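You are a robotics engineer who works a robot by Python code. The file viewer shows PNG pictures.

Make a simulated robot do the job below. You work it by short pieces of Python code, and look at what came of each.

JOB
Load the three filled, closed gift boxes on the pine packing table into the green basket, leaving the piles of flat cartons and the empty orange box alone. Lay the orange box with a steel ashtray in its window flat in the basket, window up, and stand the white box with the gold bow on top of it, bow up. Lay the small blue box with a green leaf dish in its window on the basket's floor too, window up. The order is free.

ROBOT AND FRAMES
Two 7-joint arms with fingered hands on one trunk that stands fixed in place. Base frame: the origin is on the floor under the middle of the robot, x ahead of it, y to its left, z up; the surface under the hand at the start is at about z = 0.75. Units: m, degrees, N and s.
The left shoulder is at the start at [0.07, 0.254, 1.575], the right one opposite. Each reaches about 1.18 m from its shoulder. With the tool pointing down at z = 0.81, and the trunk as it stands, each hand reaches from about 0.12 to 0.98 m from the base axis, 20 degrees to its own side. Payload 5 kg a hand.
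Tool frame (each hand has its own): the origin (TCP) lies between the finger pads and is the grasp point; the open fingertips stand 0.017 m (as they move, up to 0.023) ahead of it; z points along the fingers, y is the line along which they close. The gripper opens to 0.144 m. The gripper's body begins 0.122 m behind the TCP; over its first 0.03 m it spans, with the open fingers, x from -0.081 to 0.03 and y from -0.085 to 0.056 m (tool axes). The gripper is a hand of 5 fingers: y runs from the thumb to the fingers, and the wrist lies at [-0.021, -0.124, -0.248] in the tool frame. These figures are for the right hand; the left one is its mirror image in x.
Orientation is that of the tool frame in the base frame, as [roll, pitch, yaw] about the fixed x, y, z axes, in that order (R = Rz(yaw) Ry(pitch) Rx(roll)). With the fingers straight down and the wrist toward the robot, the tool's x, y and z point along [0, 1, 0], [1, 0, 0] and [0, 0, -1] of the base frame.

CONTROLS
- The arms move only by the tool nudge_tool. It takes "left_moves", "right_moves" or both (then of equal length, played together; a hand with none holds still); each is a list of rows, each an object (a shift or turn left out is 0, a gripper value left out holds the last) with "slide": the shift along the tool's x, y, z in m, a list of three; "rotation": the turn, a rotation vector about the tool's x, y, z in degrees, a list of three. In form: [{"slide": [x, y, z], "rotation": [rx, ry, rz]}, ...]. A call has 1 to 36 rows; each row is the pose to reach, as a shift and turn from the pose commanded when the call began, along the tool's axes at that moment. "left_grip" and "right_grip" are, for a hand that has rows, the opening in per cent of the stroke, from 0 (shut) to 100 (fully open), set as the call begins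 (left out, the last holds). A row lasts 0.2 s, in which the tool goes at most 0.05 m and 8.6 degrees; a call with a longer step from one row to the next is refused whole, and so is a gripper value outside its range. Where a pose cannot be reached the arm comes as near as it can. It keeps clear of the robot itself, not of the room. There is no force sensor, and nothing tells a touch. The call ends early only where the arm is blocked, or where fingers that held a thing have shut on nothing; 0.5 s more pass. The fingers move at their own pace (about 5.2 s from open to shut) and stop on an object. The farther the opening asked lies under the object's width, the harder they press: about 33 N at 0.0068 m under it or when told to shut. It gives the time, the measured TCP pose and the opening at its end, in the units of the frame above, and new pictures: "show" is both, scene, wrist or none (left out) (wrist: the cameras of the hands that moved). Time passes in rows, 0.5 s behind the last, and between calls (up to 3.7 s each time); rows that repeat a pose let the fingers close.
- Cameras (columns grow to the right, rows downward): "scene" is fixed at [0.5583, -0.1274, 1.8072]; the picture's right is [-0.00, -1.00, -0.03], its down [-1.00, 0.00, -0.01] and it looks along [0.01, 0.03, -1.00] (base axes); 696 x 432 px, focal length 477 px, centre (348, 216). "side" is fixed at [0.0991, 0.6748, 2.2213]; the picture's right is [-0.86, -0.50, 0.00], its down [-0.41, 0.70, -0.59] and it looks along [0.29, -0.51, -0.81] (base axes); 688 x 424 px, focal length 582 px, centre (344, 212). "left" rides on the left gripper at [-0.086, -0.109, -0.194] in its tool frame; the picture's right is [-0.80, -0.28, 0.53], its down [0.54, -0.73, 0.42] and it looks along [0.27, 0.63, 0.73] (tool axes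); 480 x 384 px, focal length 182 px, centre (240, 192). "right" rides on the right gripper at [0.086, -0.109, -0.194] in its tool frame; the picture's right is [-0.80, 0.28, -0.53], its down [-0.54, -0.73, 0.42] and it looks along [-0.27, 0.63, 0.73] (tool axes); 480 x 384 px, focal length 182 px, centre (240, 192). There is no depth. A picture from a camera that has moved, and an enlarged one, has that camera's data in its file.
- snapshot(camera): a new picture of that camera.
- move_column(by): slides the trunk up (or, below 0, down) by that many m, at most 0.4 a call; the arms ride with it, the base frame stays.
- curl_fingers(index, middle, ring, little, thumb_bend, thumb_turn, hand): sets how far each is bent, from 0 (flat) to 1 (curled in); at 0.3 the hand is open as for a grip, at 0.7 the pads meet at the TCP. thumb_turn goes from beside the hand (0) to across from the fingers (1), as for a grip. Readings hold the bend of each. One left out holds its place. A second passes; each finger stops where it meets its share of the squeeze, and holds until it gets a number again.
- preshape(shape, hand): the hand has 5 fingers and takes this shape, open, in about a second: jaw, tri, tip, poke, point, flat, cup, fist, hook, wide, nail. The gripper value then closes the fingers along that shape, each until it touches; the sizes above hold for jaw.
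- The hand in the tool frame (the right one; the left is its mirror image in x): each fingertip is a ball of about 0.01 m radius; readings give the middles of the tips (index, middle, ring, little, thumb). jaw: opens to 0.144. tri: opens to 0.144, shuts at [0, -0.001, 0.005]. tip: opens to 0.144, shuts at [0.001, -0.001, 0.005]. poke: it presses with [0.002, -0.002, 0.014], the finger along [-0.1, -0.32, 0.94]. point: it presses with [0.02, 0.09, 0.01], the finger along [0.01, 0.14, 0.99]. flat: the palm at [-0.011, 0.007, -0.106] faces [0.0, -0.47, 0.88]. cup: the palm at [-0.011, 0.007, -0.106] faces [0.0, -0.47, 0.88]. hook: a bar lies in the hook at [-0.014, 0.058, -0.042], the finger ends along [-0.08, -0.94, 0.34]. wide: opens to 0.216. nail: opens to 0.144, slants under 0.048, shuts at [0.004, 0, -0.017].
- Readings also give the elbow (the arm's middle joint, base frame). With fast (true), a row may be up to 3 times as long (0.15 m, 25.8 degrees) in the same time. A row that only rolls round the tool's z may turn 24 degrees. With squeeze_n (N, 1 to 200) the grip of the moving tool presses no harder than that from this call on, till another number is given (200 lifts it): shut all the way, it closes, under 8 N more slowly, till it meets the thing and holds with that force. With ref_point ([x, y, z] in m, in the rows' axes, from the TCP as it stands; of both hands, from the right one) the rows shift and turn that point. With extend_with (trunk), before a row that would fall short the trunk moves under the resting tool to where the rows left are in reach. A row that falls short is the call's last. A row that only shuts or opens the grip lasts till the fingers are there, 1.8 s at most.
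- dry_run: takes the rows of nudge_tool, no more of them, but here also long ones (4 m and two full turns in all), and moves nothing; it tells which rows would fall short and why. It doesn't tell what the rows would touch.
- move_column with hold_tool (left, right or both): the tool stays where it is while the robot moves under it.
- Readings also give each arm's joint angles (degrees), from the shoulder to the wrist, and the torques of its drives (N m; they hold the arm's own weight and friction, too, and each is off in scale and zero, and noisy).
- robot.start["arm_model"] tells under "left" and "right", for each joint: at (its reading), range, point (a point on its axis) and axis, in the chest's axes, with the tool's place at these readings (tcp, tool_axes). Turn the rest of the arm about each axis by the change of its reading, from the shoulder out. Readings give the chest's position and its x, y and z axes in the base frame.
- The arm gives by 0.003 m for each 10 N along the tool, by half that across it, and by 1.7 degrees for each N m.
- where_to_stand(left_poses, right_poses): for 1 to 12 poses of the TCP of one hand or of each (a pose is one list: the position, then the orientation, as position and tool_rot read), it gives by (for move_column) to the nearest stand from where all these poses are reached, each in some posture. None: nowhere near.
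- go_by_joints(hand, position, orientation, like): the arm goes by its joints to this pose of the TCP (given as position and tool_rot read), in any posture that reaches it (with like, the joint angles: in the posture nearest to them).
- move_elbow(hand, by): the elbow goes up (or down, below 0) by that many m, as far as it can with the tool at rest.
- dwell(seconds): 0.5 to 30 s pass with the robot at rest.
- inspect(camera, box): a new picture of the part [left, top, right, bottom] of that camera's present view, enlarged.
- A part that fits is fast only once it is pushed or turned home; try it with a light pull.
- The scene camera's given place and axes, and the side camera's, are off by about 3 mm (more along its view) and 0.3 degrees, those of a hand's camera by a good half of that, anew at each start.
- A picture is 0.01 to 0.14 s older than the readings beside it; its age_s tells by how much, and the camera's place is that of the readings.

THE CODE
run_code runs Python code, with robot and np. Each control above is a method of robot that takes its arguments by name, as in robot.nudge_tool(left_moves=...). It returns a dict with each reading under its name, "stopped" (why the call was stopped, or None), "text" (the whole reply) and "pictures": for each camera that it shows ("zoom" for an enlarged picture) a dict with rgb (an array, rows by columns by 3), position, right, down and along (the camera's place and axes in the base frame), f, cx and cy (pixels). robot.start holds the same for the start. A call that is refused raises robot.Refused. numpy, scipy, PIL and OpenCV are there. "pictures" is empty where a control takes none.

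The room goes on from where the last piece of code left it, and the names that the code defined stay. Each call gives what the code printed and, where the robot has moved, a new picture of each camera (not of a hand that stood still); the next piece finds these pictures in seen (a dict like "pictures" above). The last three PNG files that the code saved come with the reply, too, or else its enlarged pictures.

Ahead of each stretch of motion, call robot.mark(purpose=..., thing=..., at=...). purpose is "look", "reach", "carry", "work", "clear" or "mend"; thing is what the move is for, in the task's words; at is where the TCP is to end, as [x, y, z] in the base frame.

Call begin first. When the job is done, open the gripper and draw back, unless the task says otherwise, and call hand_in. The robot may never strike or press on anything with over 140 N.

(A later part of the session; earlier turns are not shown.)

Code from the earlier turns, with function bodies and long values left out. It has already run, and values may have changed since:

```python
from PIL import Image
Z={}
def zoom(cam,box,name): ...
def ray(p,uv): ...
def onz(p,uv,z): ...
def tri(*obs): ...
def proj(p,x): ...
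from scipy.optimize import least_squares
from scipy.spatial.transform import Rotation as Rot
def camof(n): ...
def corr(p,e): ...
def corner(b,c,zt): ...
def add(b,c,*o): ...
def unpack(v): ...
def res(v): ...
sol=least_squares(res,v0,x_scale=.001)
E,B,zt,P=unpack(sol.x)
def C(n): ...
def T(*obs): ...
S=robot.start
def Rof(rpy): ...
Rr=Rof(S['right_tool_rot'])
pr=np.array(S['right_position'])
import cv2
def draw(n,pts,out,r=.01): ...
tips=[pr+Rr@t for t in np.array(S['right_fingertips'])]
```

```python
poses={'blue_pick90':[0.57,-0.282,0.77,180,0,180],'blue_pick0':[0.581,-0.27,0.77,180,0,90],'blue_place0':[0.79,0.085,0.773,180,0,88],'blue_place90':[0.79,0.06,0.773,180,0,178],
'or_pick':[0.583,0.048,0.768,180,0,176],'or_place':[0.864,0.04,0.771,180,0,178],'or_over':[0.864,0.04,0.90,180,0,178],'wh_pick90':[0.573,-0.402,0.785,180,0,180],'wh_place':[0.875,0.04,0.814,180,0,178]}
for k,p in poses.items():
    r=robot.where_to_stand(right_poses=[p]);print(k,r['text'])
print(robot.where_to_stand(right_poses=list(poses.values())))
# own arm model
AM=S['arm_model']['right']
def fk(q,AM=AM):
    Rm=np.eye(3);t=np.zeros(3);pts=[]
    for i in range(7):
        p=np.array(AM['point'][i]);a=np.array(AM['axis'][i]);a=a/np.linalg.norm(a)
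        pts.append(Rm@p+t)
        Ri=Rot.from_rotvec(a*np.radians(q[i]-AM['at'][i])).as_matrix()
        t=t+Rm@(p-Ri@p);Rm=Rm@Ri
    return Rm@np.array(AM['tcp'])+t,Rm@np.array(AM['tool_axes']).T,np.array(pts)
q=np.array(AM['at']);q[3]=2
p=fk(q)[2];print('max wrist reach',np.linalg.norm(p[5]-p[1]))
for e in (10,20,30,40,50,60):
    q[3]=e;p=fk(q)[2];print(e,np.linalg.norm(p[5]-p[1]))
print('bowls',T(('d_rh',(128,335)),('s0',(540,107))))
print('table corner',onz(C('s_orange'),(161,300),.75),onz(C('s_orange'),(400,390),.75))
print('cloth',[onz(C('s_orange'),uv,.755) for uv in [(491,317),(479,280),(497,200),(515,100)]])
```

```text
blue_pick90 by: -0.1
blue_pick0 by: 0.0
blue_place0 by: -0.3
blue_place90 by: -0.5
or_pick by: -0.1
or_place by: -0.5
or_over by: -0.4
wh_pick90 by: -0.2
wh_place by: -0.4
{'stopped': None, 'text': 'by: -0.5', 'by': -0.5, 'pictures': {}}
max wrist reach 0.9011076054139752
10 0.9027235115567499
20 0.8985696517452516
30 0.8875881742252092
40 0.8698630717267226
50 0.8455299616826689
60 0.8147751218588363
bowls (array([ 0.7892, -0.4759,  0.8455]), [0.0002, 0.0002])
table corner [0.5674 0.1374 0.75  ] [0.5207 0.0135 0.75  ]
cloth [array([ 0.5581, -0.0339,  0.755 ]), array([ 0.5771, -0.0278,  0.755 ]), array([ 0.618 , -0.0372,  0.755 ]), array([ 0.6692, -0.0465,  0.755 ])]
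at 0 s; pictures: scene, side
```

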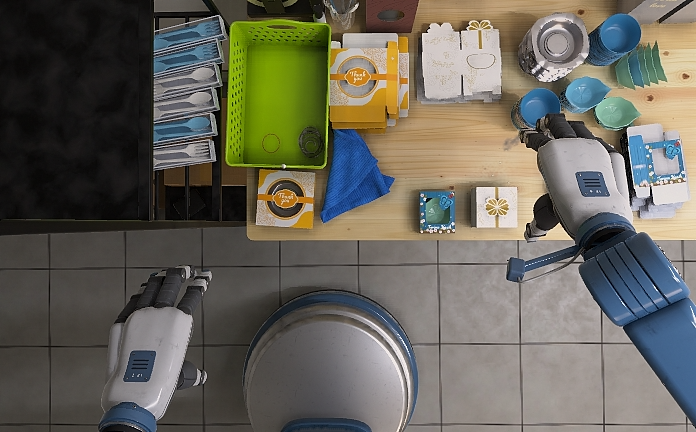

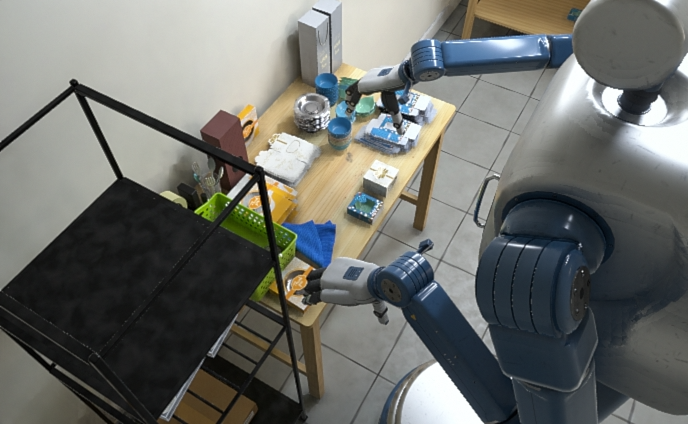

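```python
chest0=np.array(S['chest position']);CA=np.array(S['chest axes']).T
lo,hi=np.array(AM['range']).T
def ik(pose,by,q0,w=1e-4):
    Pt=CA.T@(np.array(pose[:3])-chest0-[0,0,by]);Rt=CA.T@Rof(pose[3:])
    def f(q):
        p,R,_=fk(q)
        return np.r_[p-Pt,.3*Rot.from_matrix(R@Rt.T).as_rotvec(),w*np.radians(q-q0)*10]
    s=least_squares(f,np.clip(q0,lo+1e-3,hi-1e-3),bounds=(lo,hi))
    return s.x,np.linalg.norm(s.fun[:6]),CA@fk(s.x)[2][3]+chest0+[0,0,by]
for by in (-.35,-.4,-.45,-.5):
    q=np.array(AM['at'],float)
    for b in np.linspace(0,by,6): q,e,el=ik(S['right_position']+S['right_tool_rot'],b,q)
    print(by,'start',q.round(),round(e,4),el.round(2))
    for k in ['blue_pick90','blue_place0','blue_place90','or_pick','or_over','or_place','wh_pick90','wh_place']:
        q,e,el=ik(poses[k],by,q);print('  ',k,q.round(),round(e,4),el.round(2))
zoom('side',[340,280,560,424],'d_base')
```

```text
-0.35 start [ 35.  65. -17. 128.  59. -92.  41.] 0.0 [ 0.22 -0.67  1.07]
   blue_pick90 [ 20.  48. -23. 109.  85. -84. -58.] 0.0 [ 0.21 -0.59  0.93]
   blue_place0 [ 36.  -4. -39.  86.  -4. -88.  41.] 0.0 [ 0.37 -0.2   0.86]
   blue_place90 [ 45.  -1. -25.  67.  50. -90. -58.] 0.0 [ 0.42 -0.23  0.92]
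   or_pick [ 22.   5. -28. 107.  46. -97. -41.] 0.0 [ 0.28 -0.28  0.81]
   or_over [ 60.  -2. -22.  55.  53. -94. -59.] 0.0 [ 0.49 -0.22  1.02]
   or_place [ 55.  -3. -23.  47.  52. -85. -68.] 0.0 [ 0.47 -0.22  0.98]
   wh_pick90 [  15.   30.   10.  102.   71. -115.  -73.] 0.0 [ 0.21 -0.49  0.84]
   wh_place [ 57.  -6. -16.  46.  45. -90. -68.] 0.0 [ 0.48 -0.2   1.  ]
-0.4 start [ 42.  63. -17. 127.  63. -98.  40.] 0.0 [ 0.24 -0.67  1.04]
   blue_pick90 [ 23.  48. -20. 111.  87. -88. -54.] 0.0 [ 0.22 -0.6   0.89]
   blue_place0 [ 40.  -3. -40.  88.  -1. -93.  42.] 0.0 [ 0.39 -0.21  0.84]
   blue_place90 [ 47.  -0. -26.  70.  52. -93. -54.] 0.0 [ 0.43 -0.24  0.88]
   or_pick [  26.    6.  -28.  110.   49. -101.  -37.] 0.0 [ 0.3  -0.28  0.77]
   or_over [ 63.  -2. -23.  56.  55. -97. -56.] 0.0 [ 0.5  -0.22  0.99]
   or_place [ 56.  -2. -24.  51.  53. -89. -64.] 0.0 [ 0.48 -0.22  0.94]
   wh_pick90 [  17.   34.    8.  104.   77. -115.  -67.] 0.0 [ 0.22 -0.52  0.82]
   wh_place [ 59.  -4. -20.  49.  50. -92. -64.] 0.0 [ 0.49 -0.21  0.97]
-0.45 start [  50.   61.  -18.  125.   65. -103.   40.] 0.0 [ 0.27 -0.66  1.  ]
   blue_pick90 [ 26.  48. -18. 113.  89. -93. -50.] 0.0 [ 0.24 -0.59  0.85]
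   blue_place0 [ 44.  -2. -41.  90.   2. -98.  43.] 0.0 [ 0.41 -0.22  0.81]
   blue_place90 [ 50.   0. -26.  72.  54. -96. -51.] 0.0 [ 0.45 -0.24  0.85]
   or_pick [  30.    5.  -28.  112.   52. -105.  -32.] 0.0 [ 0.33 -0.28  0.74]
   or_over [ 67.  -2. -23.  56.  57. -99. -54.] 0.0 [ 0.51 -0.22  0.97]
   or_place [ 59.  -1. -25.  54.  55. -92. -60.] 0.0 [ 0.49 -0.23  0.91]
   wh_pick90 [  21.   38.    6.  106.   83. -115.  -61.] 0.0 [ 0.23 -0.54  0.8 ]
   wh_place [ 63.  -2. -23.  51.  55. -94. -60.] 0.0 [ 0.5  -0.22  0.94]
-0.5 start [  58.   59.  -19.  122.   68. -109.   39.] 0.0 [ 0.3  -0.65  0.97]
   blue_pick90 [ 29.  46. -15. 115.  91. -98. -46.] 0.0 [ 0.26 -0.59  0.8 ]
   blue_place0 [  49.   -1.  -41.   91.    6. -102.   44.] 0.0 [ 0.44 -0.22  0.79]
   blue_place90 [ 53.   0. -26.  74.  56. -99. -47.] 0.0 [ 0.46 -0.24  0.82]
   or_pick [  35.    4.  -27.  113.   54. -108.  -28.] 0.0 [ 0.36 -0.27  0.71]
   or_over [  71.   -2.  -23.   55.   58. -101.  -52.] 0.0 [ 0.52 -0.22  0.95]
   or_place [ 62.  -1. -25.  55.  56. -94. -57.] 0.0 [ 0.5  -0.23  0.88]
   wh_pick90 [  25.   42.    4.  107.   89. -115.  -56.] 0.0 [ 0.25 -0.57  0.77]
   wh_place [ 66.  -1. -26.  52.  59. -95. -56.] 0.0 [ 0.51 -0.23  0.92]
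d_base (424, 688, 3) {'position': array([0.0991, 0.6748, 2.2213]), 'right': array([-0.8642, -0.5032,  0.    ]), 'down': array([-0.4079,  0.7005, -0.5856]), 'along': array([ 0.2947, -0.5061, -0.8106]), 'f': 1715.0, 'cx': 31.9, 'cy': -200.2, 'age_s': 0.052}
at 0 s; pictures: d_base.png
```

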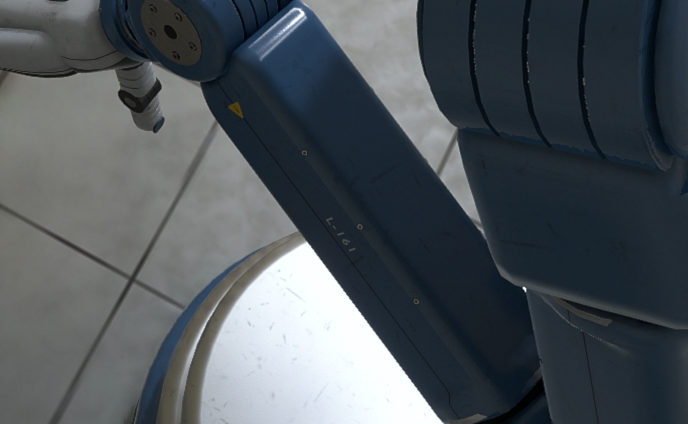

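```python
from scipy.spatial.transform import Slerp
from scipy.interpolate import PchipInterpolator
CMD={'p':np.array(S['right_position']),'R':Rof(S['right_tool_rot'])}
def Rdown(yaw,lean=0.,tx=0.):
    # lean>0: wrist leans toward tool -x
    return Rof([180,0,yaw])@Rot.from_euler('y',lean,degrees=True).as_matrix()@Rot.from_euler('x',tx,degrees=True).as_matrix()
def torows(ps):
    p0,R0=CMD['p'],CMD['R']
    return [{'slide':[float(t) for t in R0.T@(np.array(p)-p0)],'rotation':[float(t) for t in Rot.from_matrix(R0.T@R).as_rotvec(degrees=True)]} for p,R in ps]
def path(way,v=.04,w=7.,nmin=2):
    ps=np.array([CMD['p']]+[np.array(p,float) for p,R in way]);R0=CMD['R']
    rv=np.array([np.zeros(3)]+[Rot.from_matrix(R0.T@R).as_rotvec(degrees=True) for p,R in way])
    s=np.r_[0,np.cumsum(np.maximum(np.linalg.norm(np.diff(ps,axis=0),axis=1)/v,np.linalg.norm(np.diff(rv,axis=0),axis=1)/w)+1e-6)]
    f=PchipInterpolator(s,np.c_[ps,rv]);u=np.linspace(0,s[-1],600);X=f(u)
    c=np.r_[0,np.cumsum(np.maximum(np.linalg.norm(np.diff(X[:,:3],axis=0),axis=1)/v,np.linalg.norm(np.diff(X[:,3:],axis=0),axis=1)/w)+1e-9)]
    n=nmin
    while True:
        k=np.arange(n);wt=np.minimum(1,np.minimum((k+1)/2.5,(n-k)/3.5))
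        if wt.sum()>=c[-1]:break
        n+=1
    Y=f(np.interp(np.cumsum(wt)/wt.sum()*c[-1],c,u))
    return [(y[:3],R0@Rot.from_rotvec(y[3:],degrees=True).as_matrix()) for y in Y]
def rep(r):
    print({k:v for k,v in r.items() if k.startswith('right') or k in('stopped','t','chest position')})
def go(ps,**kw):
    r=robot.nudge_tool(right_moves=torows(ps),**kw)
    CMD['p'],CMD['R']=np.array(ps[-1][0]),ps[-1][1]
    rep(r);print('err',np.array(r['right_position'])-CMD['p'],Rot.from_matrix(Rof(r['right_tool_rot'])@CMD['R'].T).as_rotvec(degrees=True))
    if r['stopped']:print(r['text'])
    global LAST;LAST=r
    return r
def dry(ps): print(robot.dry_run(right_moves=torows(ps))['text'])
print(Rdown(90,5)@np.array([0,0,-.2]))
dry([([0.864,0.04,0.92],Rdown(178)),([0.864,0.04,0.771],Rdown(178))])
print(onz(C('s_rack'),(254,200),1.11),onz(C('s_rack'),(254,200),1.13),onz(C('s_rack'),(368,330),.72))
for n,uv in [('s_far',(74,150)),('s_far',(627,150)),('s_near',(60,290)),('s_near',(617,290)),('s_far',(120,87)),('s_far',(590,95)),('s_near',(100,318)),('s_near',(580,331)),('s_near',(100,333)),('s_near',(580,347))]:
    print(n,uv,onz(C(n),uv,.847))
```

```text
[-0.     -0.0174  0.1992]
right hand would fall short: row 1, 2 (row 1: the arm is stretched; short by 0.019 m and 3.0 degrees; the last pose is in reach with the trunk moved by -0.2 m; with extend_with the robot looks for a place from which the rows are in reach)
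right fingertips at the last pose, as now bent (base frame): [[0.858, 0.121, 0.767], [0.883, 0.121, 0.766], [0.906, 0.121, 0.772], [0.928, 0.117, 0.798], [0.861, -0.043, 0.77]]
[0.7125 0.1883 1.11  ] [0.7081 0.1793 1.13  ] [0.6158 0.2034 0.72  ]
s_far (74, 150) [0.944  0.1419 0.847 ]
s_far (627, 150) [ 0.9407 -0.053   0.847 ]
s_near (60, 290) [0.6903 0.1509 0.847 ]
s_near (617, 290) [ 0.6888 -0.0449  0.847 ]
s_far (120, 87) [0.966  0.1256 0.847 ]
s_far (590, 95) [ 0.9602 -0.0401  0.847 ]
s_near (100, 318) [0.6803 0.1367 0.847 ]
s_near (580, 331) [ 0.6746 -0.0319  0.847 ]
s_near (100, 333) [0.6751 0.1367 0.847 ]
s_near (580, 347) [ 0.669  -0.0319  0.847 ]
at 0 s; pictures: scene, side
```

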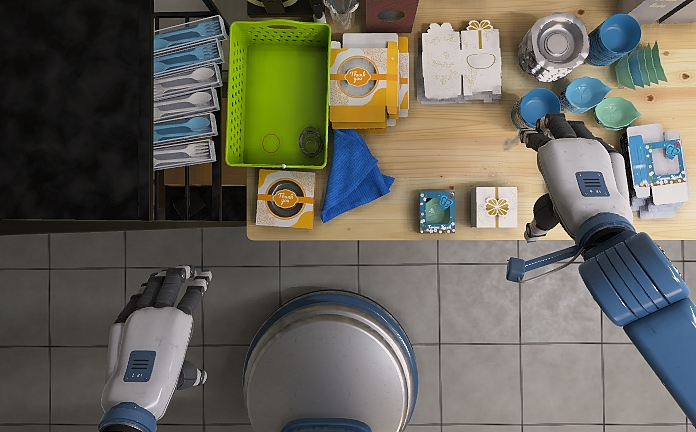

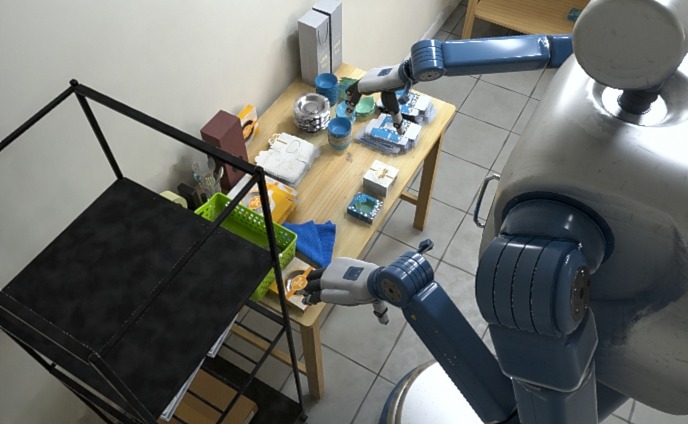

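```python
gb=np.array([0.571,-0.2818,0.7705])
robot.mark(purpose='reach',thing='small blue box with a green leaf dish',at=gb.tolist())
r=robot.move_column(by=-0.33,hold_tool='right');print(r['text'])
CMD['p']=np.array(r['right_position']);CMD['R']=Rof(r['right_tool_rot'])
ps=path([([0.575,-0.285,0.89],Rdown(172,4)),([0.571,-0.2818,0.835],Rdown(180,4))])
print(len(ps));d=robot.dry_run(right_moves=torows(ps));print(d)
if not r['stopped'] and 'would fall short' not in d['text']:
    r=go(ps,right_grip=63)
```

```text
t: 5.4
left_position: [0.3899, 0.1471, 0.7097]
left_tool_rot: [-179.9, -0.1, 90.0]
left_finger_gap: 0.1433
left_shape: jaw
left_bend: [0.3, 0.3, 0.3, 0.3, 0.3, 0.97]
left_fingertips: [[-0.0088, 0.0814, 0.0051], [0.0162, 0.0813, 0.0059], [0.0393, 0.0825, 0.0005], [0.061, 0.0802, -0.0259], [-0.0004, -0.083, 0.0027]]
left_joint angles: [-28.6, 7.8, -18.9, 142.8, -14.3, -78.1, 17.9]
left_joint torques: [1.61, -1.75, 0.27, 19.69, -0.79, 2.5, -0.08]
left_elbow: [-0.1224, 0.3034, 0.8201]
right_position: [0.6196, -0.3917, 1.0311]
right_tool_rot: [-179.9, -0.1, 90.0]
right_finger_gap: 0.1438
right_shape: jaw
right_bend: [0.3, 0.3, 0.3, 0.3, 0.3, 0.97]
right_fingertips: [[0.0087, 0.0811, 0.005], [-0.0155, 0.0821, 0.0062], [-0.0396, 0.0817, -0.0001], [-0.0608, 0.0799, -0.0269], [0.0, -0.083, 0.0029]]
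right_joint angles: [32.2, 65.4, -16.3, 128.8, 57.8, -89.9, 41.4]
right_joint torques: [27.07, 25.34, 17.1, 3.26, -1.68, 1.6, -0.18]
right_elbow: [0.207, -0.6769, 1.0901]
trunk travel left (down, up): [-0.342, 0.598]
chest position: [0.0026, -0.0011, 1.2433]
chest axes: [[1.0, 0.0, -0.0025], [0.0, 1.0, 0.0017], [0.0025, -0.0017, 1.0]]
16
{'stopped': None, 'text': 'every row is in reach\nright fingertips at the last pose, as now bent (base frame): [[0.562, -0.201, 0.831], [0.587, -0.2, 0.829], [0.61, -0.199, 0.833], [0.634, -0.202, 0.858], [0.571, -0.365, 0.833]]', 'every row is in reach': '', 'right fingertips at the last pose, as now bent (base frame)': [[0.562, -0.201, 0.831], [0.587, -0.2, 0.829], [0.61, -0.199, 0.833], [0.634, -0.202, 0.858], [0.571, -0.365, 0.833]], 'pictures': {}}
{'stopped': None, 't': 9.8, 'right_position': [0.5718, -0.2826, 0.8353], 'right_tool_rot': [179.9, -4.0, 179.8], 'right_finger_gap': 0.0914, 'right_shape': 'jaw', 'right_bend': [0.45, 0.45, 0.45, 0.45, 0.45, 0.99], 'right_fingertips': [[0.0081, 0.0547, 0.0063], [-0.0162, 0.0553, 0.0061], [-0.0384, 0.0563, 0.0004], [-0.0604, 0.059, -0.017], [0.0001, -0.0563, 0.0034]], 'right_joint angles': [27.8, 52.3, -28.6, 109.1, 92.0, -85.2, -52.2], 'right_joint torques': [29.56, 21.89, 16.67, 9.06, 1.87, 1.13, -0.17], 'right_elbow': [0.2378, -0.6164, 0.9928], "right joints allow a turn about the tool's z of": [130.0, -150.0], 'chest position': [0.003, -0.0007, 1.2434]}
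err [ 0.0008 -0.0008  0.0003] [ 0.0998 -0.0002 -0.207 ]
at 10 s; pictures: scene, right, left, side
```

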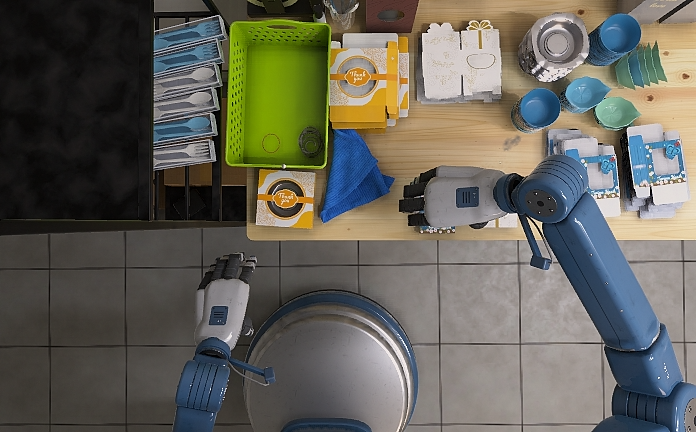

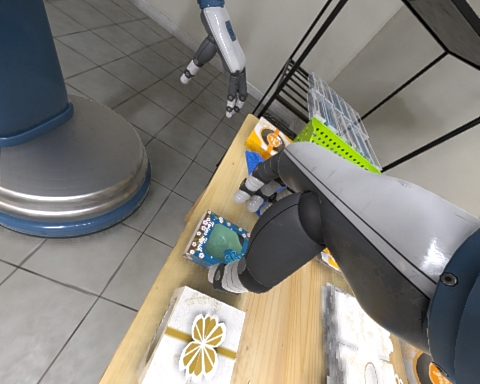

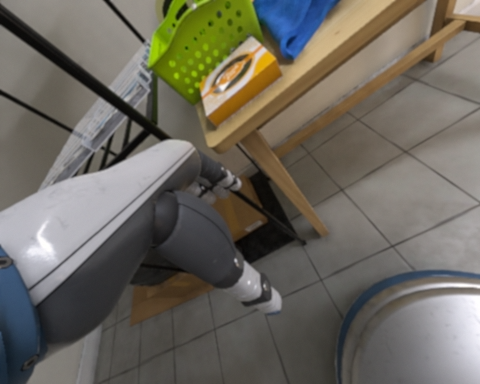

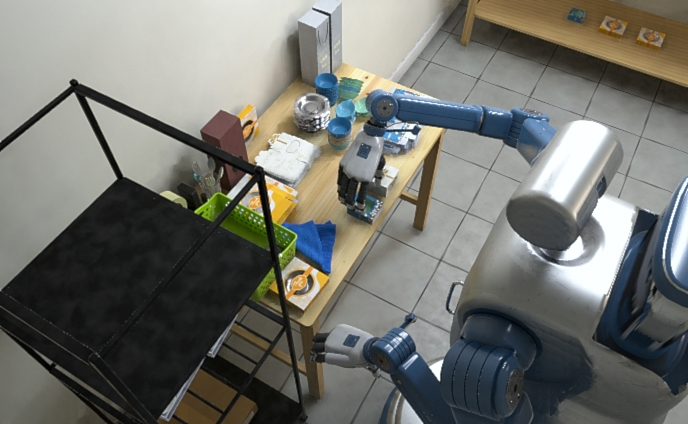

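```python
def boxpts(b,z): return {c:corner(b,c,z) for c in [(sx,sy,t) for sx in(1,-1) for sy in (1,-1) for t in (0,1)]}
def over(n,pts,out=None):
    p=C(n);im=p['rgb'].copy()
    for x in pts:
        uv=proj(p,x)
        if np.abs(uv).max()<3000: cv2.circle(im,tuple(int(round((t-.5)*16)) for t in uv),48,(255,0,0),1,cv2.LINE_AA,4)
    Image.fromarray(im).save(out or n+'.png')
allp=[x for k in 'wbo' for x in boxpts(B[k],zt).values()]
zoom('right',[165,200,275,320],'r1_bw');over('r1_bw',allp)
zoom('left',[185,30,295,130],'l1_o');over('l1_o',allp)
zoom('scene',[385,155,505,245],'s1_h')
for k in 'wb':
    for c,x in boxpts(B[k],zt).items(): print(k,c,proj(C('r1_bw'),x).round(1))
for c,x in boxpts(B['o'],zt).items(): print(c,proj(C('l1_o'),x).round(1))
```

```text
r1_bw (384, 480, 3) {'position': array([ 0.4983, -0.3928,  1.035 ]), 'right': array([0.8336, 0.2784, 0.4769]), 'down': array([ 0.5073, -0.7274, -0.4621]), 'along': array([ 0.2183,  0.6271, -0.7477]), 'f': 580.7, 'cx': 304.0, 'cy': -25.6, 'age_s': 0.036}
l1_o (384, 480, 3) {'position': array([0.2824, 0.058 , 0.9043]), 'right': array([-0.2853, -0.795 , -0.5354]), 'down': array([-0.7263,  0.5438, -0.4204]), 'along': array([ 0.6254,  0.2689, -0.7325]), 'f': 696.8, 'cx': 240.0, 'cy': 622.1, 'age_s': 0.017}
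s1_h (432, 696, 3) {'position': array([ 0.5583, -0.1274,  1.8072]), 'right': array([-0.0002, -0.9996, -0.0272]), 'down': array([-0.9999,  0.0006, -0.0133]), 'along': array([ 0.0133,  0.0272, -0.9995]), 'f': 2289.3, 'cx': -117.6, 'cy': 292.8, 'age_s': 0.047}
w (1, 1, 0) [268.  360.3]
w (1, 1, 1) [326. 365.]
w (1, -1, 0) [195.8 623. ]
w (1, -1, 1) [255.  688.3]
w (-1, 1, 0) [100.2 289.2]
w (-1, 1, 1) [131.8 281. ]
w (-1, -1, 0) [-24.4 557.8]
w (-1, -1, 1) [-13.6 614.6]
b (1, 1, 0) [320.2 127.7]
b (1, 1, 1) [348.4 112.7]
b (1, -1, 0) [281.6 260.7]
b (1, -1, 1) [311.5 254.5]
b (-1, 1, 0) [184.8  54.5]
b (-1, 1, 1) [204.4  32.8]
b (-1, -1, 0) [120.2 184.5]
b (-1, -1, 1) [137.5 170.8]
(1, 1, 0) [116.  247.3]
(1, 1, 1) [ 82.  205.7]
(1, -1, 0) [310.2  78.3]
(1, -1, 1) [283.8  21.4]
(-1, 1, 0) [151.  372.7]
(-1, 1, 1) [110.3 328.7]
(-1, -1, 0) [405.3 174.4]
(-1, -1, 1) [378.2 107.7]
at 10 s; pictures: r1_bw.png, l1_o.png, s1_h.png
```

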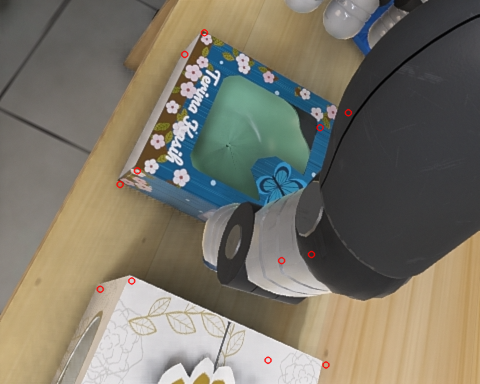

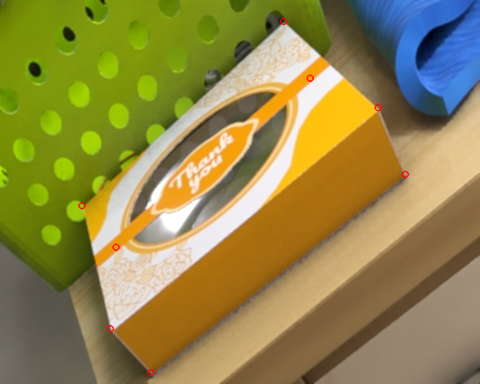

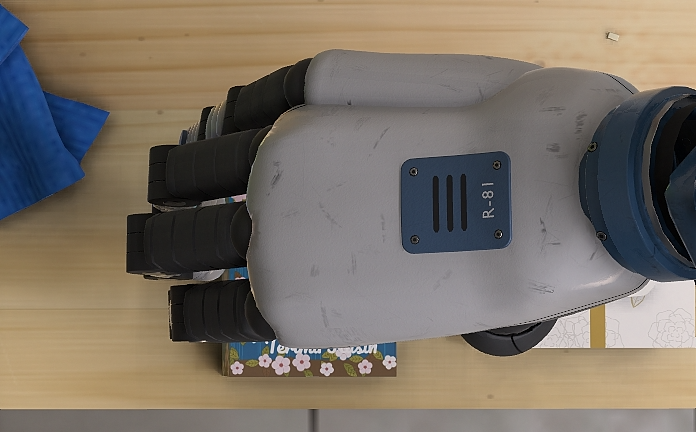

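```python
add('w',(1,1,1),('r1_bw',(322,362)))
add('w',(-1,1,1),('r1_bw',(129,275)))
add('w',(-1,1,0),('r1_bw',(97,283)))
add('b',(-1,1,1),('r1_bw',(202,28)))
add('b',(-1,-1,0),('r1_bw',(118,179)))
add('b',(-1,-1,1),('r1_bw',(135,166)))
add('o',(1,1,1),('l1_o',(83,206)))
add('o',(1,-1,1),('l1_o',(284,22)))
add('o',(-1,1,0),('l1_o',(151,371)))
add('o',(-1,1,1),('l1_o',(111,329)))
add('o',(-1,-1,0),('l1_o',(405,173)))
add('o',(-1,-1,1),('l1_o',(378,108)))
sol=least_squares(res,sol.x,x_scale=.001)
E,B,zt,P=unpack(sol.x)
sd=np.sqrt(np.diag(np.linalg.inv(sol.jac.T@sol.jac)))
print(E,B,zt,P,np.sqrt((sol.fun**2).mean()),sep='\n');print(sd[24:])
def tool(x,r=None):
    r=r or LAST
    return Rof(r['right_tool_rot']).T@(np.array(x)-r['right_position'])
print('mid knuckle',tool(onz(C('s1_h'),(127,240),.835+.05)),'ring',tool(onz(C('s1_h'),(148,175),.835+.055)),'palm edge',tool(onz(C('s1_h'),(330,49),.835+.105)),'little PIP',tool(onz(C('s1_h'),(235,86),.835+.06)))
for n,uv in [('s_far',(200,208)),('s_far',(580,215)),('s_far',(157,250)),('s_near',(148,300)),('s_near',(308,144)),('s_near',(535,102)),('s_near',(480,150))]:
    print(n,uv,onz(C(n),uv,zt+.003))
for n,uv in [('s_far',(74,150)),('s_far',(627,150)),('s_near',(60,290)),('s_near',(617,290)),('s_far',(120,87)),('s_far',(590,95)),('s_near',(100,318)),('s_near',(580,331))]:
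    print(n,uv,onz(C(n),uv,zt+.097))
```

```text
{'scene': array([-0.0018, -0.0007,  0.0009, -0.0002, -0.007 ,  0.0045]), 'side': array([ 0.0011, -0.0001,  0.0024,  0.0011, -0.0004, -0.0001]), 'left': array([ 0.0005,  0.0017, -0.0005, -0.0019,  0.0011,  0.0005]), 'right': array([ 0.0014,  0.0004, -0.0021, -0.0026,  0.0009, -0.0002])}
{'w': array([ 0.5888, -0.402 , -0.0015,  0.0839,  0.0837,  0.0521]), 'b': array([ 0.5792, -0.2821, -0.0004,  0.0888,  0.0739,  0.0304]), 'o': array([ 0.6105,  0.0453, -0.0708,  0.1215,  0.1221,  0.0253])}
0.7508431225559105
{'bead': array([0.6715, 0.0354, 0.8587])}
0.5992988082481272
[0.0004 0.0004 0.0031 0.0003 0.0004 0.0008 0.0004 0.0004 0.0032 0.0003
 0.0003 0.0007 0.0009 0.0009 0.0024 0.0004 0.0003 0.0004 0.0015 0.001
 0.0009 0.0017]
mid knuckle [-0.0162  0.0904 -0.0508] ring [-0.0415  0.0823 -0.0576] palm edge [-0.082   0.0181 -0.1107] little PIP [-0.076   0.0483 -0.0651]
s_far (200, 208) [0.9567 0.1177 0.7538]
s_far (580, 215) [ 0.9514 -0.029   0.7538]
s_far (157, 250) [0.9407 0.1344 0.7538]
s_near (148, 300) [0.6977 0.1428 0.7538]
s_near (308, 144) [0.7571 0.0808 0.7538]
s_near (535, 102) [ 0.7723 -0.0066  0.7538]
s_near (480, 150) [0.7541 0.0146 0.7538]
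s_far (74, 150) [0.9424 0.1405 0.8478]
s_far (627, 150) [ 0.9389 -0.0542  0.8478]
s_near (60, 290) [0.6891 0.1499 0.8478]
s_near (617, 290) [ 0.6873 -0.0456  0.8478]
s_far (120, 87) [0.9644 0.1242 0.8478]
s_far (590, 95) [ 0.9584 -0.0413  0.8478]
s_near (100, 318) [0.6792 0.1358 0.8478]
s_near (580, 331) [ 0.6731 -0.0327  0.8478]
at 10 s; pictures: none, as the robot has not moved
```

```python
gb=np.array([0.5742,-0.2815,0.772])
robot.mark(purpose='reach',thing='small blue box with a green leaf dish',at=gb.tolist())
r=go(path([(gb,Rdown(180,4))],v=.025))
if not r['stopped']:
    r=go([(gb,Rdown(180,4))],right_grip=0,squeeze_n=12)
zoom('right',[185,180,295,310],'r2_b');over('r2_b',list(boxpts(B['b'],zt).values()))
zoom('side',[330,160,410,235],'d2_b');over('d2_b',list(boxpts(B['b'],zt).values()))
```

```text
{'stopped': None, 't': 11.1, 'right_position': [0.5736, -0.2826, 0.7725], 'right_tool_rot': [179.9, -4.1, 179.8], 'right_finger_gap': 0.0912, 'right_shape': 'jaw', 'right_bend': [0.45, 0.45, 0.45, 0.45, 0.45, 0.99], 'right_fingertips': [[0.0081, 0.0547, 0.0063], [-0.0162, 0.0553, 0.0061], [-0.0384, 0.0563, 0.0004], [-0.0604, 0.059, -0.017], [0.0001, -0.0563, 0.0034]], 'right_joint angles': [24.7, 50.4, -30.5, 104.9, 88.9, -81.9, -57.1], 'right_joint torques': [29.4, 21.85, 16.05, 10.15, 1.96, 0.92, -0.27], 'right_elbow': [0.226, -0.6035, 0.9749], "right joints allow a turn about the tool's z of": [130.0, -140.0], 'chest position': [0.0029, -0.0007, 1.2434]}
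err [-0.0006 -0.0011  0.0005] [ 0.0999  0.0998 -0.2071]
{'stopped': None, 't': 13.1, 'right_position': [0.5737, -0.2824, 0.7729], 'right_tool_rot': [179.9, -4.0, 179.8], 'right_finger_gap': 0.0661, 'right_shape': 'jaw', 'right_bend': [0.52, 0.52, 0.53, 0.56, 0.52, 1.0], 'right_fingertips': [[0.0083, 0.0422, 0.0054], [-0.0159, 0.042, 0.006], [-0.0393, 0.0421, 0.0003], [-0.0607, 0.0395, -0.017], [0.0006, -0.0475, 0.0038]], 'right_joint angles': [24.6, 50.5, -30.4, 105.0, 88.8, -81.8, -57.1], 'right_joint torques': [29.52, 21.95, 16.09, 10.2, 2.08, 0.85, -0.25], 'right_elbow': [0.2278, -0.6036, 0.9723], "right joints allow a turn about the tool's z of": [130.0, -140.0], 'chest position': [0.0029, -0.0007, 1.2434]}
err [-0.0005 -0.0009  0.0009] [ 0.0998 -0.0002 -0.207 ]
r2_b (384, 480, 3) {'position': array([ 0.5019, -0.3917,  0.9734]), 'right': array([0.8323, 0.2794, 0.4787]), 'down': array([ 0.5093, -0.7266, -0.4613]), 'along': array([ 0.2188,  0.6278, -0.747 ]), 'f': 536.0, 'cx': 240.0, 'cy': 35.4, 'age_s': 0.046}
d2_b (424, 688, 3) {'position': array([0.0991, 0.6748, 2.2213]), 'right': array([-0.8642, -0.5032,  0.    ]), 'down': array([-0.4079,  0.7005, -0.5856]), 'along': array([ 0.2947, -0.5061, -0.8106]), 'f': 3292.9, 'cx': 197.0, 'cy': 294.0, 'age_s': 0.048}
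at 13 s; pictures: scene, right, side, r2_b.png, d2_b.png
```

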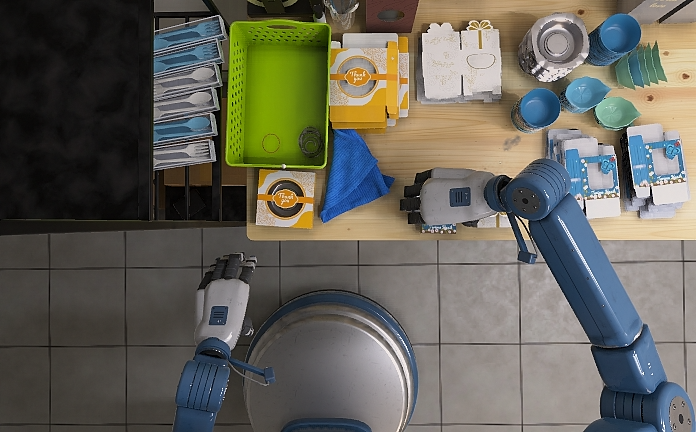

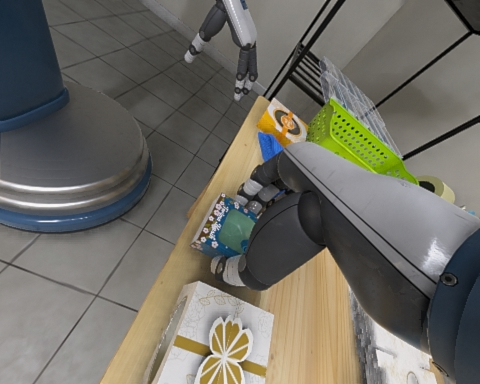

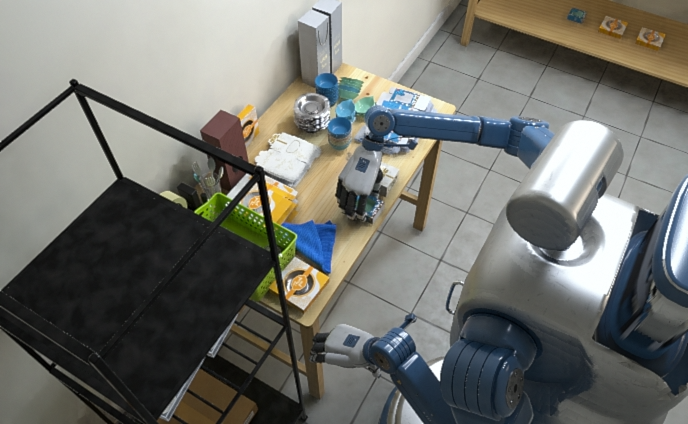

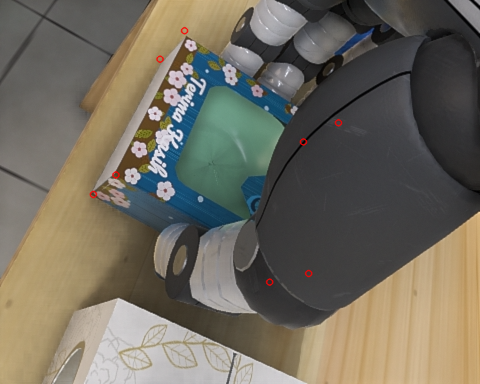

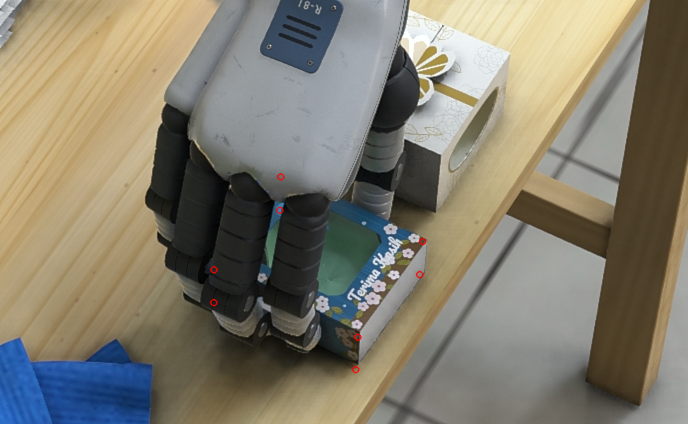

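```python
def fitbox(k,obs,c0,R0,flat=None):
    lx,ly,h=B[k][3:]
    def pts(v,c): return v[:3]+Rot.from_rotvec(v[3:]).as_matrix()@R0@np.array([c[0]*lx/2,c[1]*ly/2,(c[2]-.5)*h])
    def f(v):
        r=np.concatenate([proj(C(n),pts(v,c))-uv for c,n,uv in obs])
        r=np.r_[r,(v[:3]-c0)/.01,v[3:]/.15]
        return r
    s=least_squares(f,np.r_[c0,0,0,0],x_scale=.001)
    R=Rot.from_rotvec(s.x[3:]).as_matrix()@R0
    print(k,'centre',s.x[:3],'rpy',Rot.from_matrix(R).as_euler('xyz',degrees=True),'res',s.fun[:-6].round(1))
    return s.x[:3],R
cb,Rb=fitbox('b',[((-1,1,1),'r2_b',(186,37)),((-1,-1,1),'r2_b',(112,176)),((-1,-1,0),'r2_b',(93,193)),((-1,-1,1),'d2_b',(426,242)),((-1,-1,0),'d2_b',(421,274)),((-1,1,1),'d2_b',(362,330)),((-1,1,0),'d2_b',(359,363))],np.array([.579,-.284,.766]),np.eye(3))
cb_t=tool(cb);Rb_t=Rof(LAST['right_tool_rot']).T@Rb;print(cb_t)
KY=-2.05;KC=np.array([0.819,0.0475,0.])
def K(u,v,z): return KC+Rof([0,0,KY])@np.array([u,v,0])+[0,0,z]
def Kinv(x): return Rof([0,0,KY]).T@(np.array(x)-KC)
print('ring',Kinv([0.7571,0.0808,0]),'coil',Kinv([0.7723,-0.0066,0]),Kinv([0.7541,0.0146,0]))
Rp=Rdown(90+KY,4)
pb=K(-0.028,0.017,.754+.0152)-Rp@cb_t;print('place tcp',pb)
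way=[(gb+[0.003,0.003,.06],Rdown(180,4)),([0.66,-0.16,0.885],Rdown(135,4)),([pb[0]-.005,pb[1]-.045,0.888],Rdown(92,4)),([pb[0],pb[1],0.86],Rp),([pb[0],pb[1],0.815],Rp)]
ps=path(way);print(len(ps))
for p,R in ps: print(p,'cam',p+R@[.098,-.109,-.21])
dry(ps)
```

```text
b centre [ 0.5789 -0.2844  0.7679] rpy [ 2.0921 -0.3148 -1.0134] res [ 0.1 -5.6 -0.6  2.4 -2.2  2.4  0.1 -2.4  0.8 -0.1 -2.5  1.2 -3.   2. ]
[-0.0055 -0.0019  0.0047]
ring [-0.0631  0.0311  0.    ] coil [-0.0447 -0.0557  0.    ] [-0.0637 -0.0352  0.    ]
place tcp [0.7938 0.0706 0.7742]
20
[ 0.5744 -0.2813  0.7872] cam [ 0.4913 -0.3903  1.0035]
[ 0.5757 -0.28    0.8174] cam [ 0.4926 -0.389   1.0337]
[ 0.5845 -0.269   0.8496] cam [ 0.4958 -0.3735  1.066 ]
[ 0.5961 -0.2527  0.8622] cam [ 0.4959 -0.3462  1.0786]
[ 0.6071 -0.2367  0.8699] cam [ 0.4968 -0.3181  1.0862]
[ 0.6183 -0.2205  0.8754] cam [ 0.4993 -0.2886  1.0917]
[ 0.6297 -0.2038  0.8796] cam [ 0.5037 -0.2577  1.0959]
[ 0.6418 -0.1862  0.8826] cam [ 0.5104 -0.2252  1.099 ]
[ 0.6551 -0.167   0.8846] cam [ 0.5201 -0.1906  1.1009]
[ 0.6711 -0.1453  0.8855] cam [ 0.5343 -0.1531  1.1019]
[ 0.6905 -0.1226  0.8862] cam [ 0.5537 -0.1145  1.1025]
[ 0.7118 -0.0985  0.8868] cam [ 0.5768 -0.0746  1.1031]
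[ 0.7339 -0.0726  0.8872] cam [ 0.6026 -0.0333  1.1036]
[ 0.7559 -0.0439  0.8876] cam [0.63   0.0103 1.1039]
[ 0.7757 -0.0117  0.8879] cam [0.6566 0.0562 1.1042]
[0.7885 0.0239 0.888 ] cam [0.6763 0.1028 1.1043]
[0.7927 0.0588 0.8753] cam [0.6853 0.144  1.0916]
[0.7938 0.0706 0.8475] cam [0.6878 0.1576 1.0638]
[0.7938 0.0706 0.8258] cam [0.6878 0.1576 1.0422]
[0.7938 0.0706 0.815 ] cam [0.6878 0.1576 1.0313]
every row is in reach
right fingertips at the last pose, as now bent (base frame): [[0.836, 0.077, 0.81], [0.836, 0.053, 0.809], [0.835, 0.03, 0.813], [0.831, 0.008, 0.829], [0.747, 0.073, 0.812]]
at 13 s; pictures: scene, side
```

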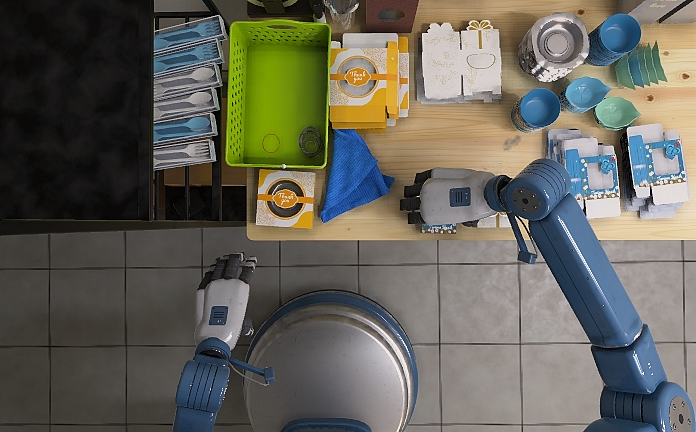

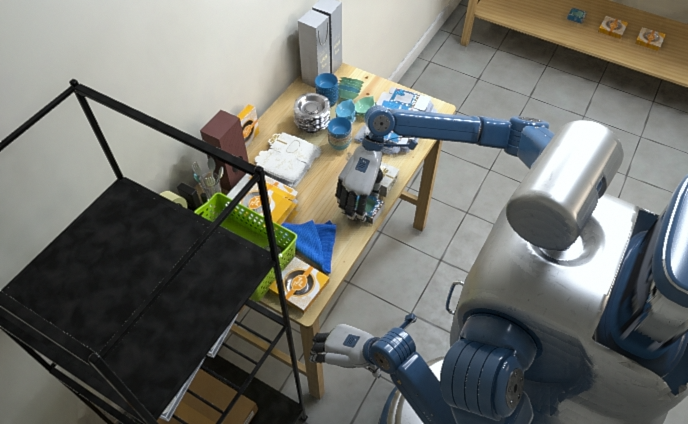

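```python
robot.mark(purpose='carry',thing='small blue box with a green leaf dish',at=pb.tolist())
r=go(ps)
Rn=Rof(r['right_tool_rot']);pn=np.array(r['right_position'])
def heldpts(k,c_t,R_t,r=None):
    r=r or LAST;Rn=Rof(r['right_tool_rot']);pn=np.array(r['right_position']);lx,ly,h=B[k][3:]
    return {c:pn+Rn@(c_t+R_t@np.array([c[0]*lx/2,c[1]*ly/2,(c[2]-.5)*h])) for c in [(sx,sy,t) for sx in(1,-1) for sy in (1,-1) for t in (0,1)]}
hp=heldpts('b',cb_t,Rb_t)
kp=[K(u,v,.754) for u in(-.135,.135) for v in np.linspace(-.08,.08,5)]+[K(u,v,.754) for v in(-.091,.091) for u in np.linspace(-.12,.12,7)]+[K(u,v,.848) for u in(-.1426,.1426) for v in (-.08,.08)]+[K(u,v,.848) for v in(-.0975,.0975) for u in np.linspace(-.12,.12,7)]
zoom('right',[185,180,295,310],'r3_b');over('r3_b',list(hp.values()))
zoom('right',[100,110,380,370],'r3_k');over('r3_k',kp)
zoom('scene',[210,10,370,180],'s3_k');over('s3_k',kp+list(hp.values()))
```

```text
{'stopped': None, 't': 17.5, 'right_position': [0.794, 0.0701, 0.8166], 'right_tool_rot': [179.9, -3.7, 88.1], 'right_finger_gap': 0.0659, 'right_shape': 'jaw', 'right_bend': [0.52, 0.52, 0.53, 0.56, 0.52, 1.0], 'right_fingertips': [[0.0082, 0.0429, 0.0056], [-0.0159, 0.042, 0.006], [-0.0393, 0.0421, 0.0003], [-0.0607, 0.0395, -0.017], [-0.0004, -0.047, 0.004]], 'right_joint angles': [45.4, 8.5, -52.0, 90.3, 12.5, -87.2, 55.1], 'right_joint torques': [44.23, -5.19, 12.2, 13.75, -1.93, 1.44, -0.19], 'right_elbow': [0.4195, -0.2939, 0.933], "right joints allow a turn about the tool's z of": [60.0, -150.0], 'chest position': [0.0045, 0.0008, 1.2448]}
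err [ 0.0002 -0.0005  0.0016] [-0.3033 -0.0894  0.1433]
r3_b (384, 480, 3) {'position': array([0.6868, 0.1473, 1.0155]), 'right': array([ 0.2522, -0.8385,  0.4829]), 'down': array([-0.7418, -0.4879, -0.4599]), 'along': array([ 0.6213, -0.2423, -0.7452]), 'f': 536.0, 'cx': 240.0, 'cy': 35.4, 'age_s': 0.017}
r3_k (384, 480, 3) {'position': array([0.6869, 0.1475, 1.0154]), 'right': array([ 0.2523, -0.8385,  0.483 ]), 'down': array([-0.7418, -0.488 , -0.4598]), 'along': array([ 0.6213, -0.2423, -0.7452]), 'f': 268.0, 'cx': 240.0, 'cy': 121.1, 'age_s': 0.017}
s3_k (432, 696, 3) {'position': array([ 0.5583, -0.1274,  1.8072]), 'right': array([-0.0002, -0.9996, -0.0272]), 'down': array([-0.9999,  0.0006, -0.0133]), 'along': array([ 0.0133,  0.0272, -0.9995]), 'f': 1212.0, 'cx': 495.4, 'cy': 523.5, 'age_s': 0.095}
at 18 s; pictures: scene, right, side, r3_b.png, r3_k.png, s3_k.png
```

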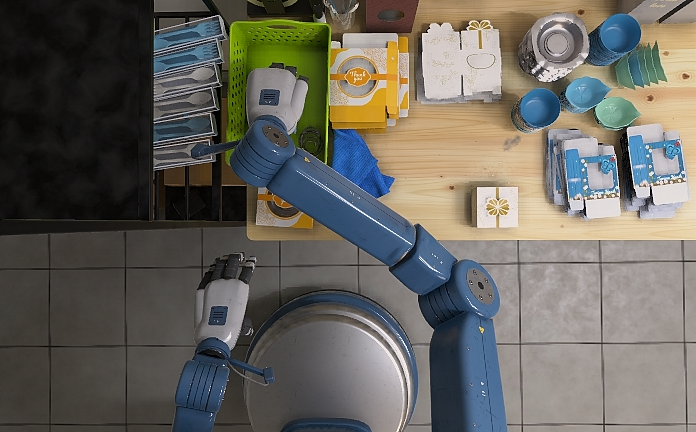

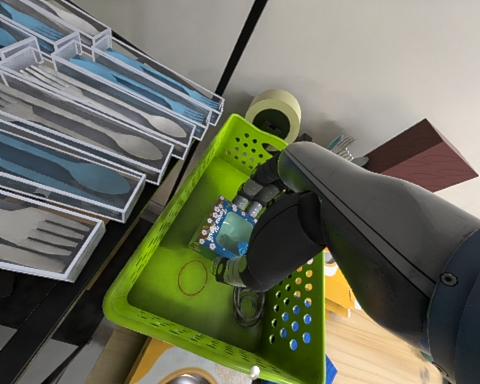

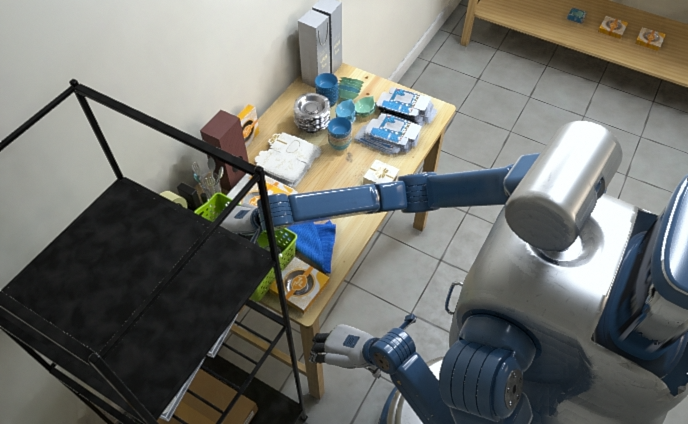

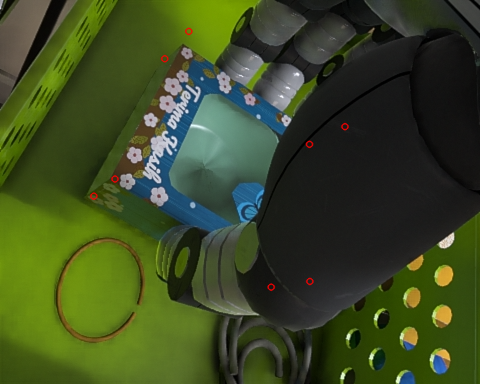

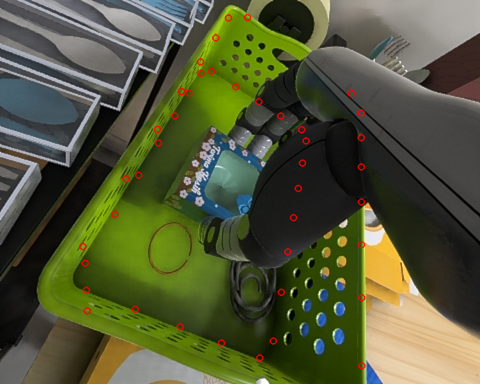

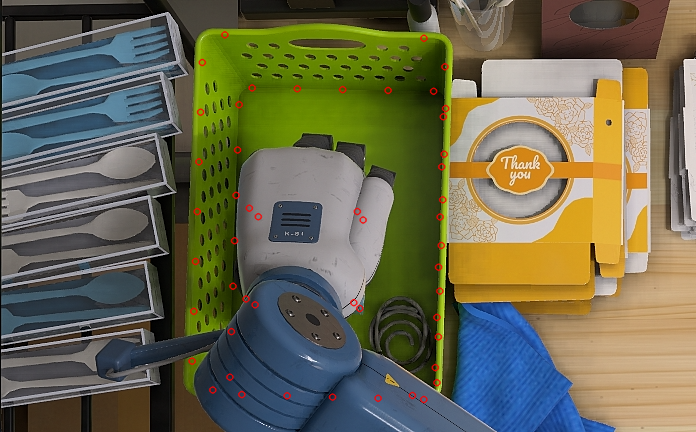

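```python
Z['r3']=seen['right'];Z['s3']=seen['scene']
print('cutlery',T(('r3',(106,222)),('s_rack',(354,233))),T(('r3',(72,281)),('s_rack',(358,266))),T(('r3',(146,176)),('s_rack',(356,190))),T(('r3',(224,99)),('s_rack',(366,26))))
print('bead',T(('r3',(255,372)),('s_near',(380,334))),P)
for uv in [(110,238),(57,295),(88,341),(143,280)]: print('ring',Kinv(onz(C('r3_b'),uv,.755)))
print('ring gap',T(('r3_b',(137,308)),('s_near',(357,207))))
zoom('right',[185,185,265,270],'r3_b2')
im=Z['r3_b2']['rgb'].astype(float);im=(255*(im/255)**.6).astype(np.uint8);Image.fromarray(im).resize((960,768),Image.LANCZOS).save('a.png')
```

```text
cutlery (array([0.7331, 0.1908, 0.8279]), [0.0038, 0.0038]) (array([0.6897, 0.1867, 0.8182]), [0.0014, 0.0014]) (array([0.7805, 0.1825, 0.8509]), [0.0046, 0.0046]) (array([0.9821, 0.1684, 0.8486]), [0.0024, 0.0024])
bead (array([0.672 , 0.0358, 0.8561]), [0.0003, 0.0003]) {'bead': array([0.6715, 0.0354, 0.8587])}
ring [-0.0645  0.0396  0.755 ]
ring [-0.095   0.0506  0.755 ]
ring [-0.106   0.0299  0.755 ]
ring [-0.0749  0.0169  0.755 ]
ring gap (array([0.734 , 0.0631, 0.7478]), [0.0003, 0.0003])
r3_b2 (384, 480, 3) {'position': array([0.6869, 0.1475, 1.0154]), 'right': array([ 0.2523, -0.8385,  0.483 ]), 'down': array([-0.7418, -0.488 , -0.4598]), 'along': array([ 0.6213, -0.2423, -0.7452]), 'f': 819.8, 'cx': 307.8, 'cy': 31.6, 'age_s': 0.017}
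at 18 s; pictures: r3_b2.png, a.png
```

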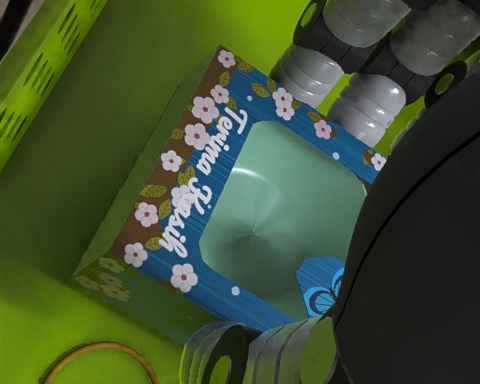

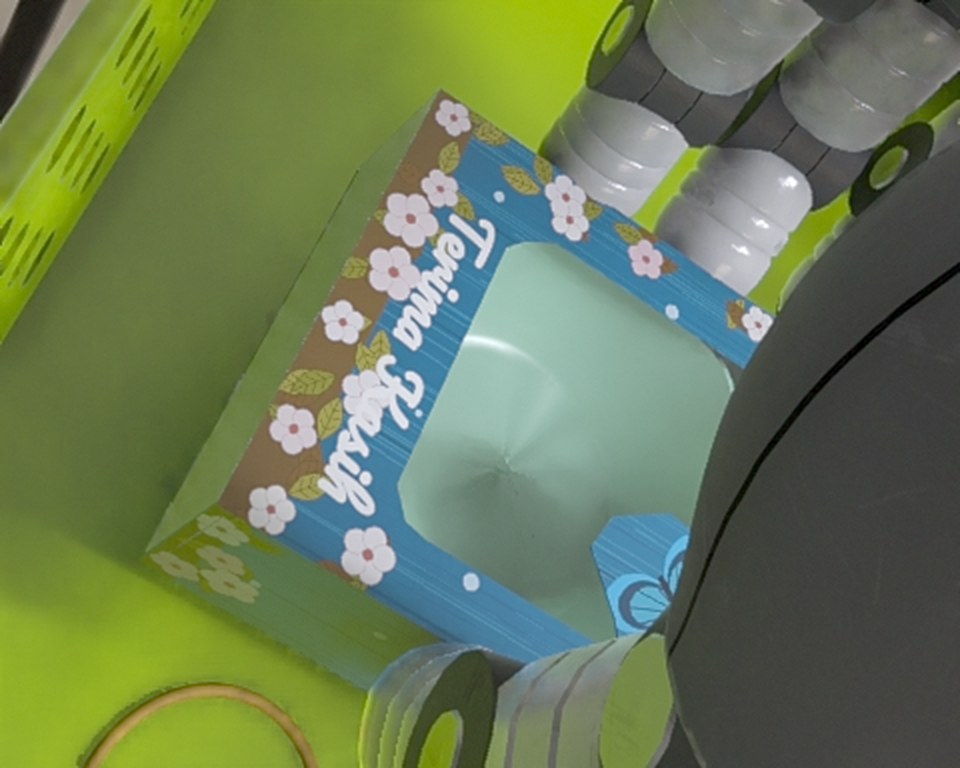

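```python
def loc(k,n,uv):
    x,y,yaw,lx,ly,h=B[k];v=Rot.from_euler('z',-yaw).apply(onz(C(n),uv,zt+h)-[x,y,0]);return (v[0]/lx*2,v[1]/ly*2,1)
fe=[((105,250),(647,260)),((103,197),(755,323)),((120.5,218),(671,312)),((120.5,311),(499,197)),((257,263),(471,581)),((260.5,299),(367,554)),((103,341),(453,118)),((261,335),(271,508))]
obs=[(loc('b','s_bw',a),'r3_b2',np.array(b)/2) for a,b in fe]+[((-1,1,1),'r3_b2',(220.5,44.5)),((-1,-1,1),'r3_b2',(109,251)),((-1,-1,0),'r3_b2',(72.5,275.5)),((-1,1,0),'r3_b2',(179,85))]
c2,R2=fitbox('b',obs,pn+Rn@cb_t,Rn@Rb_t)
cb_t=tool(c2);Rb_t=Rn.T@R2;print(cb_t)
for c,x in heldpts('b',cb_t,Rb_t).items(): print(c,Kinv(x))
```

```text
b centre [0.7953 0.0635 0.7921] rpy [  0.4788   3.1497 -93.812 ] res [-4.6 -4.5 -4.6 -1.7 10.2  7.8 -2.  -1.  -3.8  6.6  0.2 -2.6 -3.1 -1.4
  0.4 -7.3  0.   1.6  3.   2.8  2.2  2.   1.7 -2.4]
[-0.0081  0.0015  0.024 ]
(1, 1, 0) [ 0.0115 -0.0295  0.7748]
(1, 1, 1) [ 0.0112 -0.0311  0.8052]
(1, -1, 0) [-0.0624 -0.0271  0.7741]
(1, -1, 1) [-0.0627 -0.0288  0.8045]
(-1, 1, 0) [0.0142 0.0592 0.7796]
(-1, 1, 1) [0.0139 0.0575 0.81  ]
(-1, -1, 0) [-0.0596  0.0615  0.779 ]
(-1, -1, 1) [-0.0599  0.0598  0.8094]
at 18 s; pictures: none, as the robot has not moved
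```

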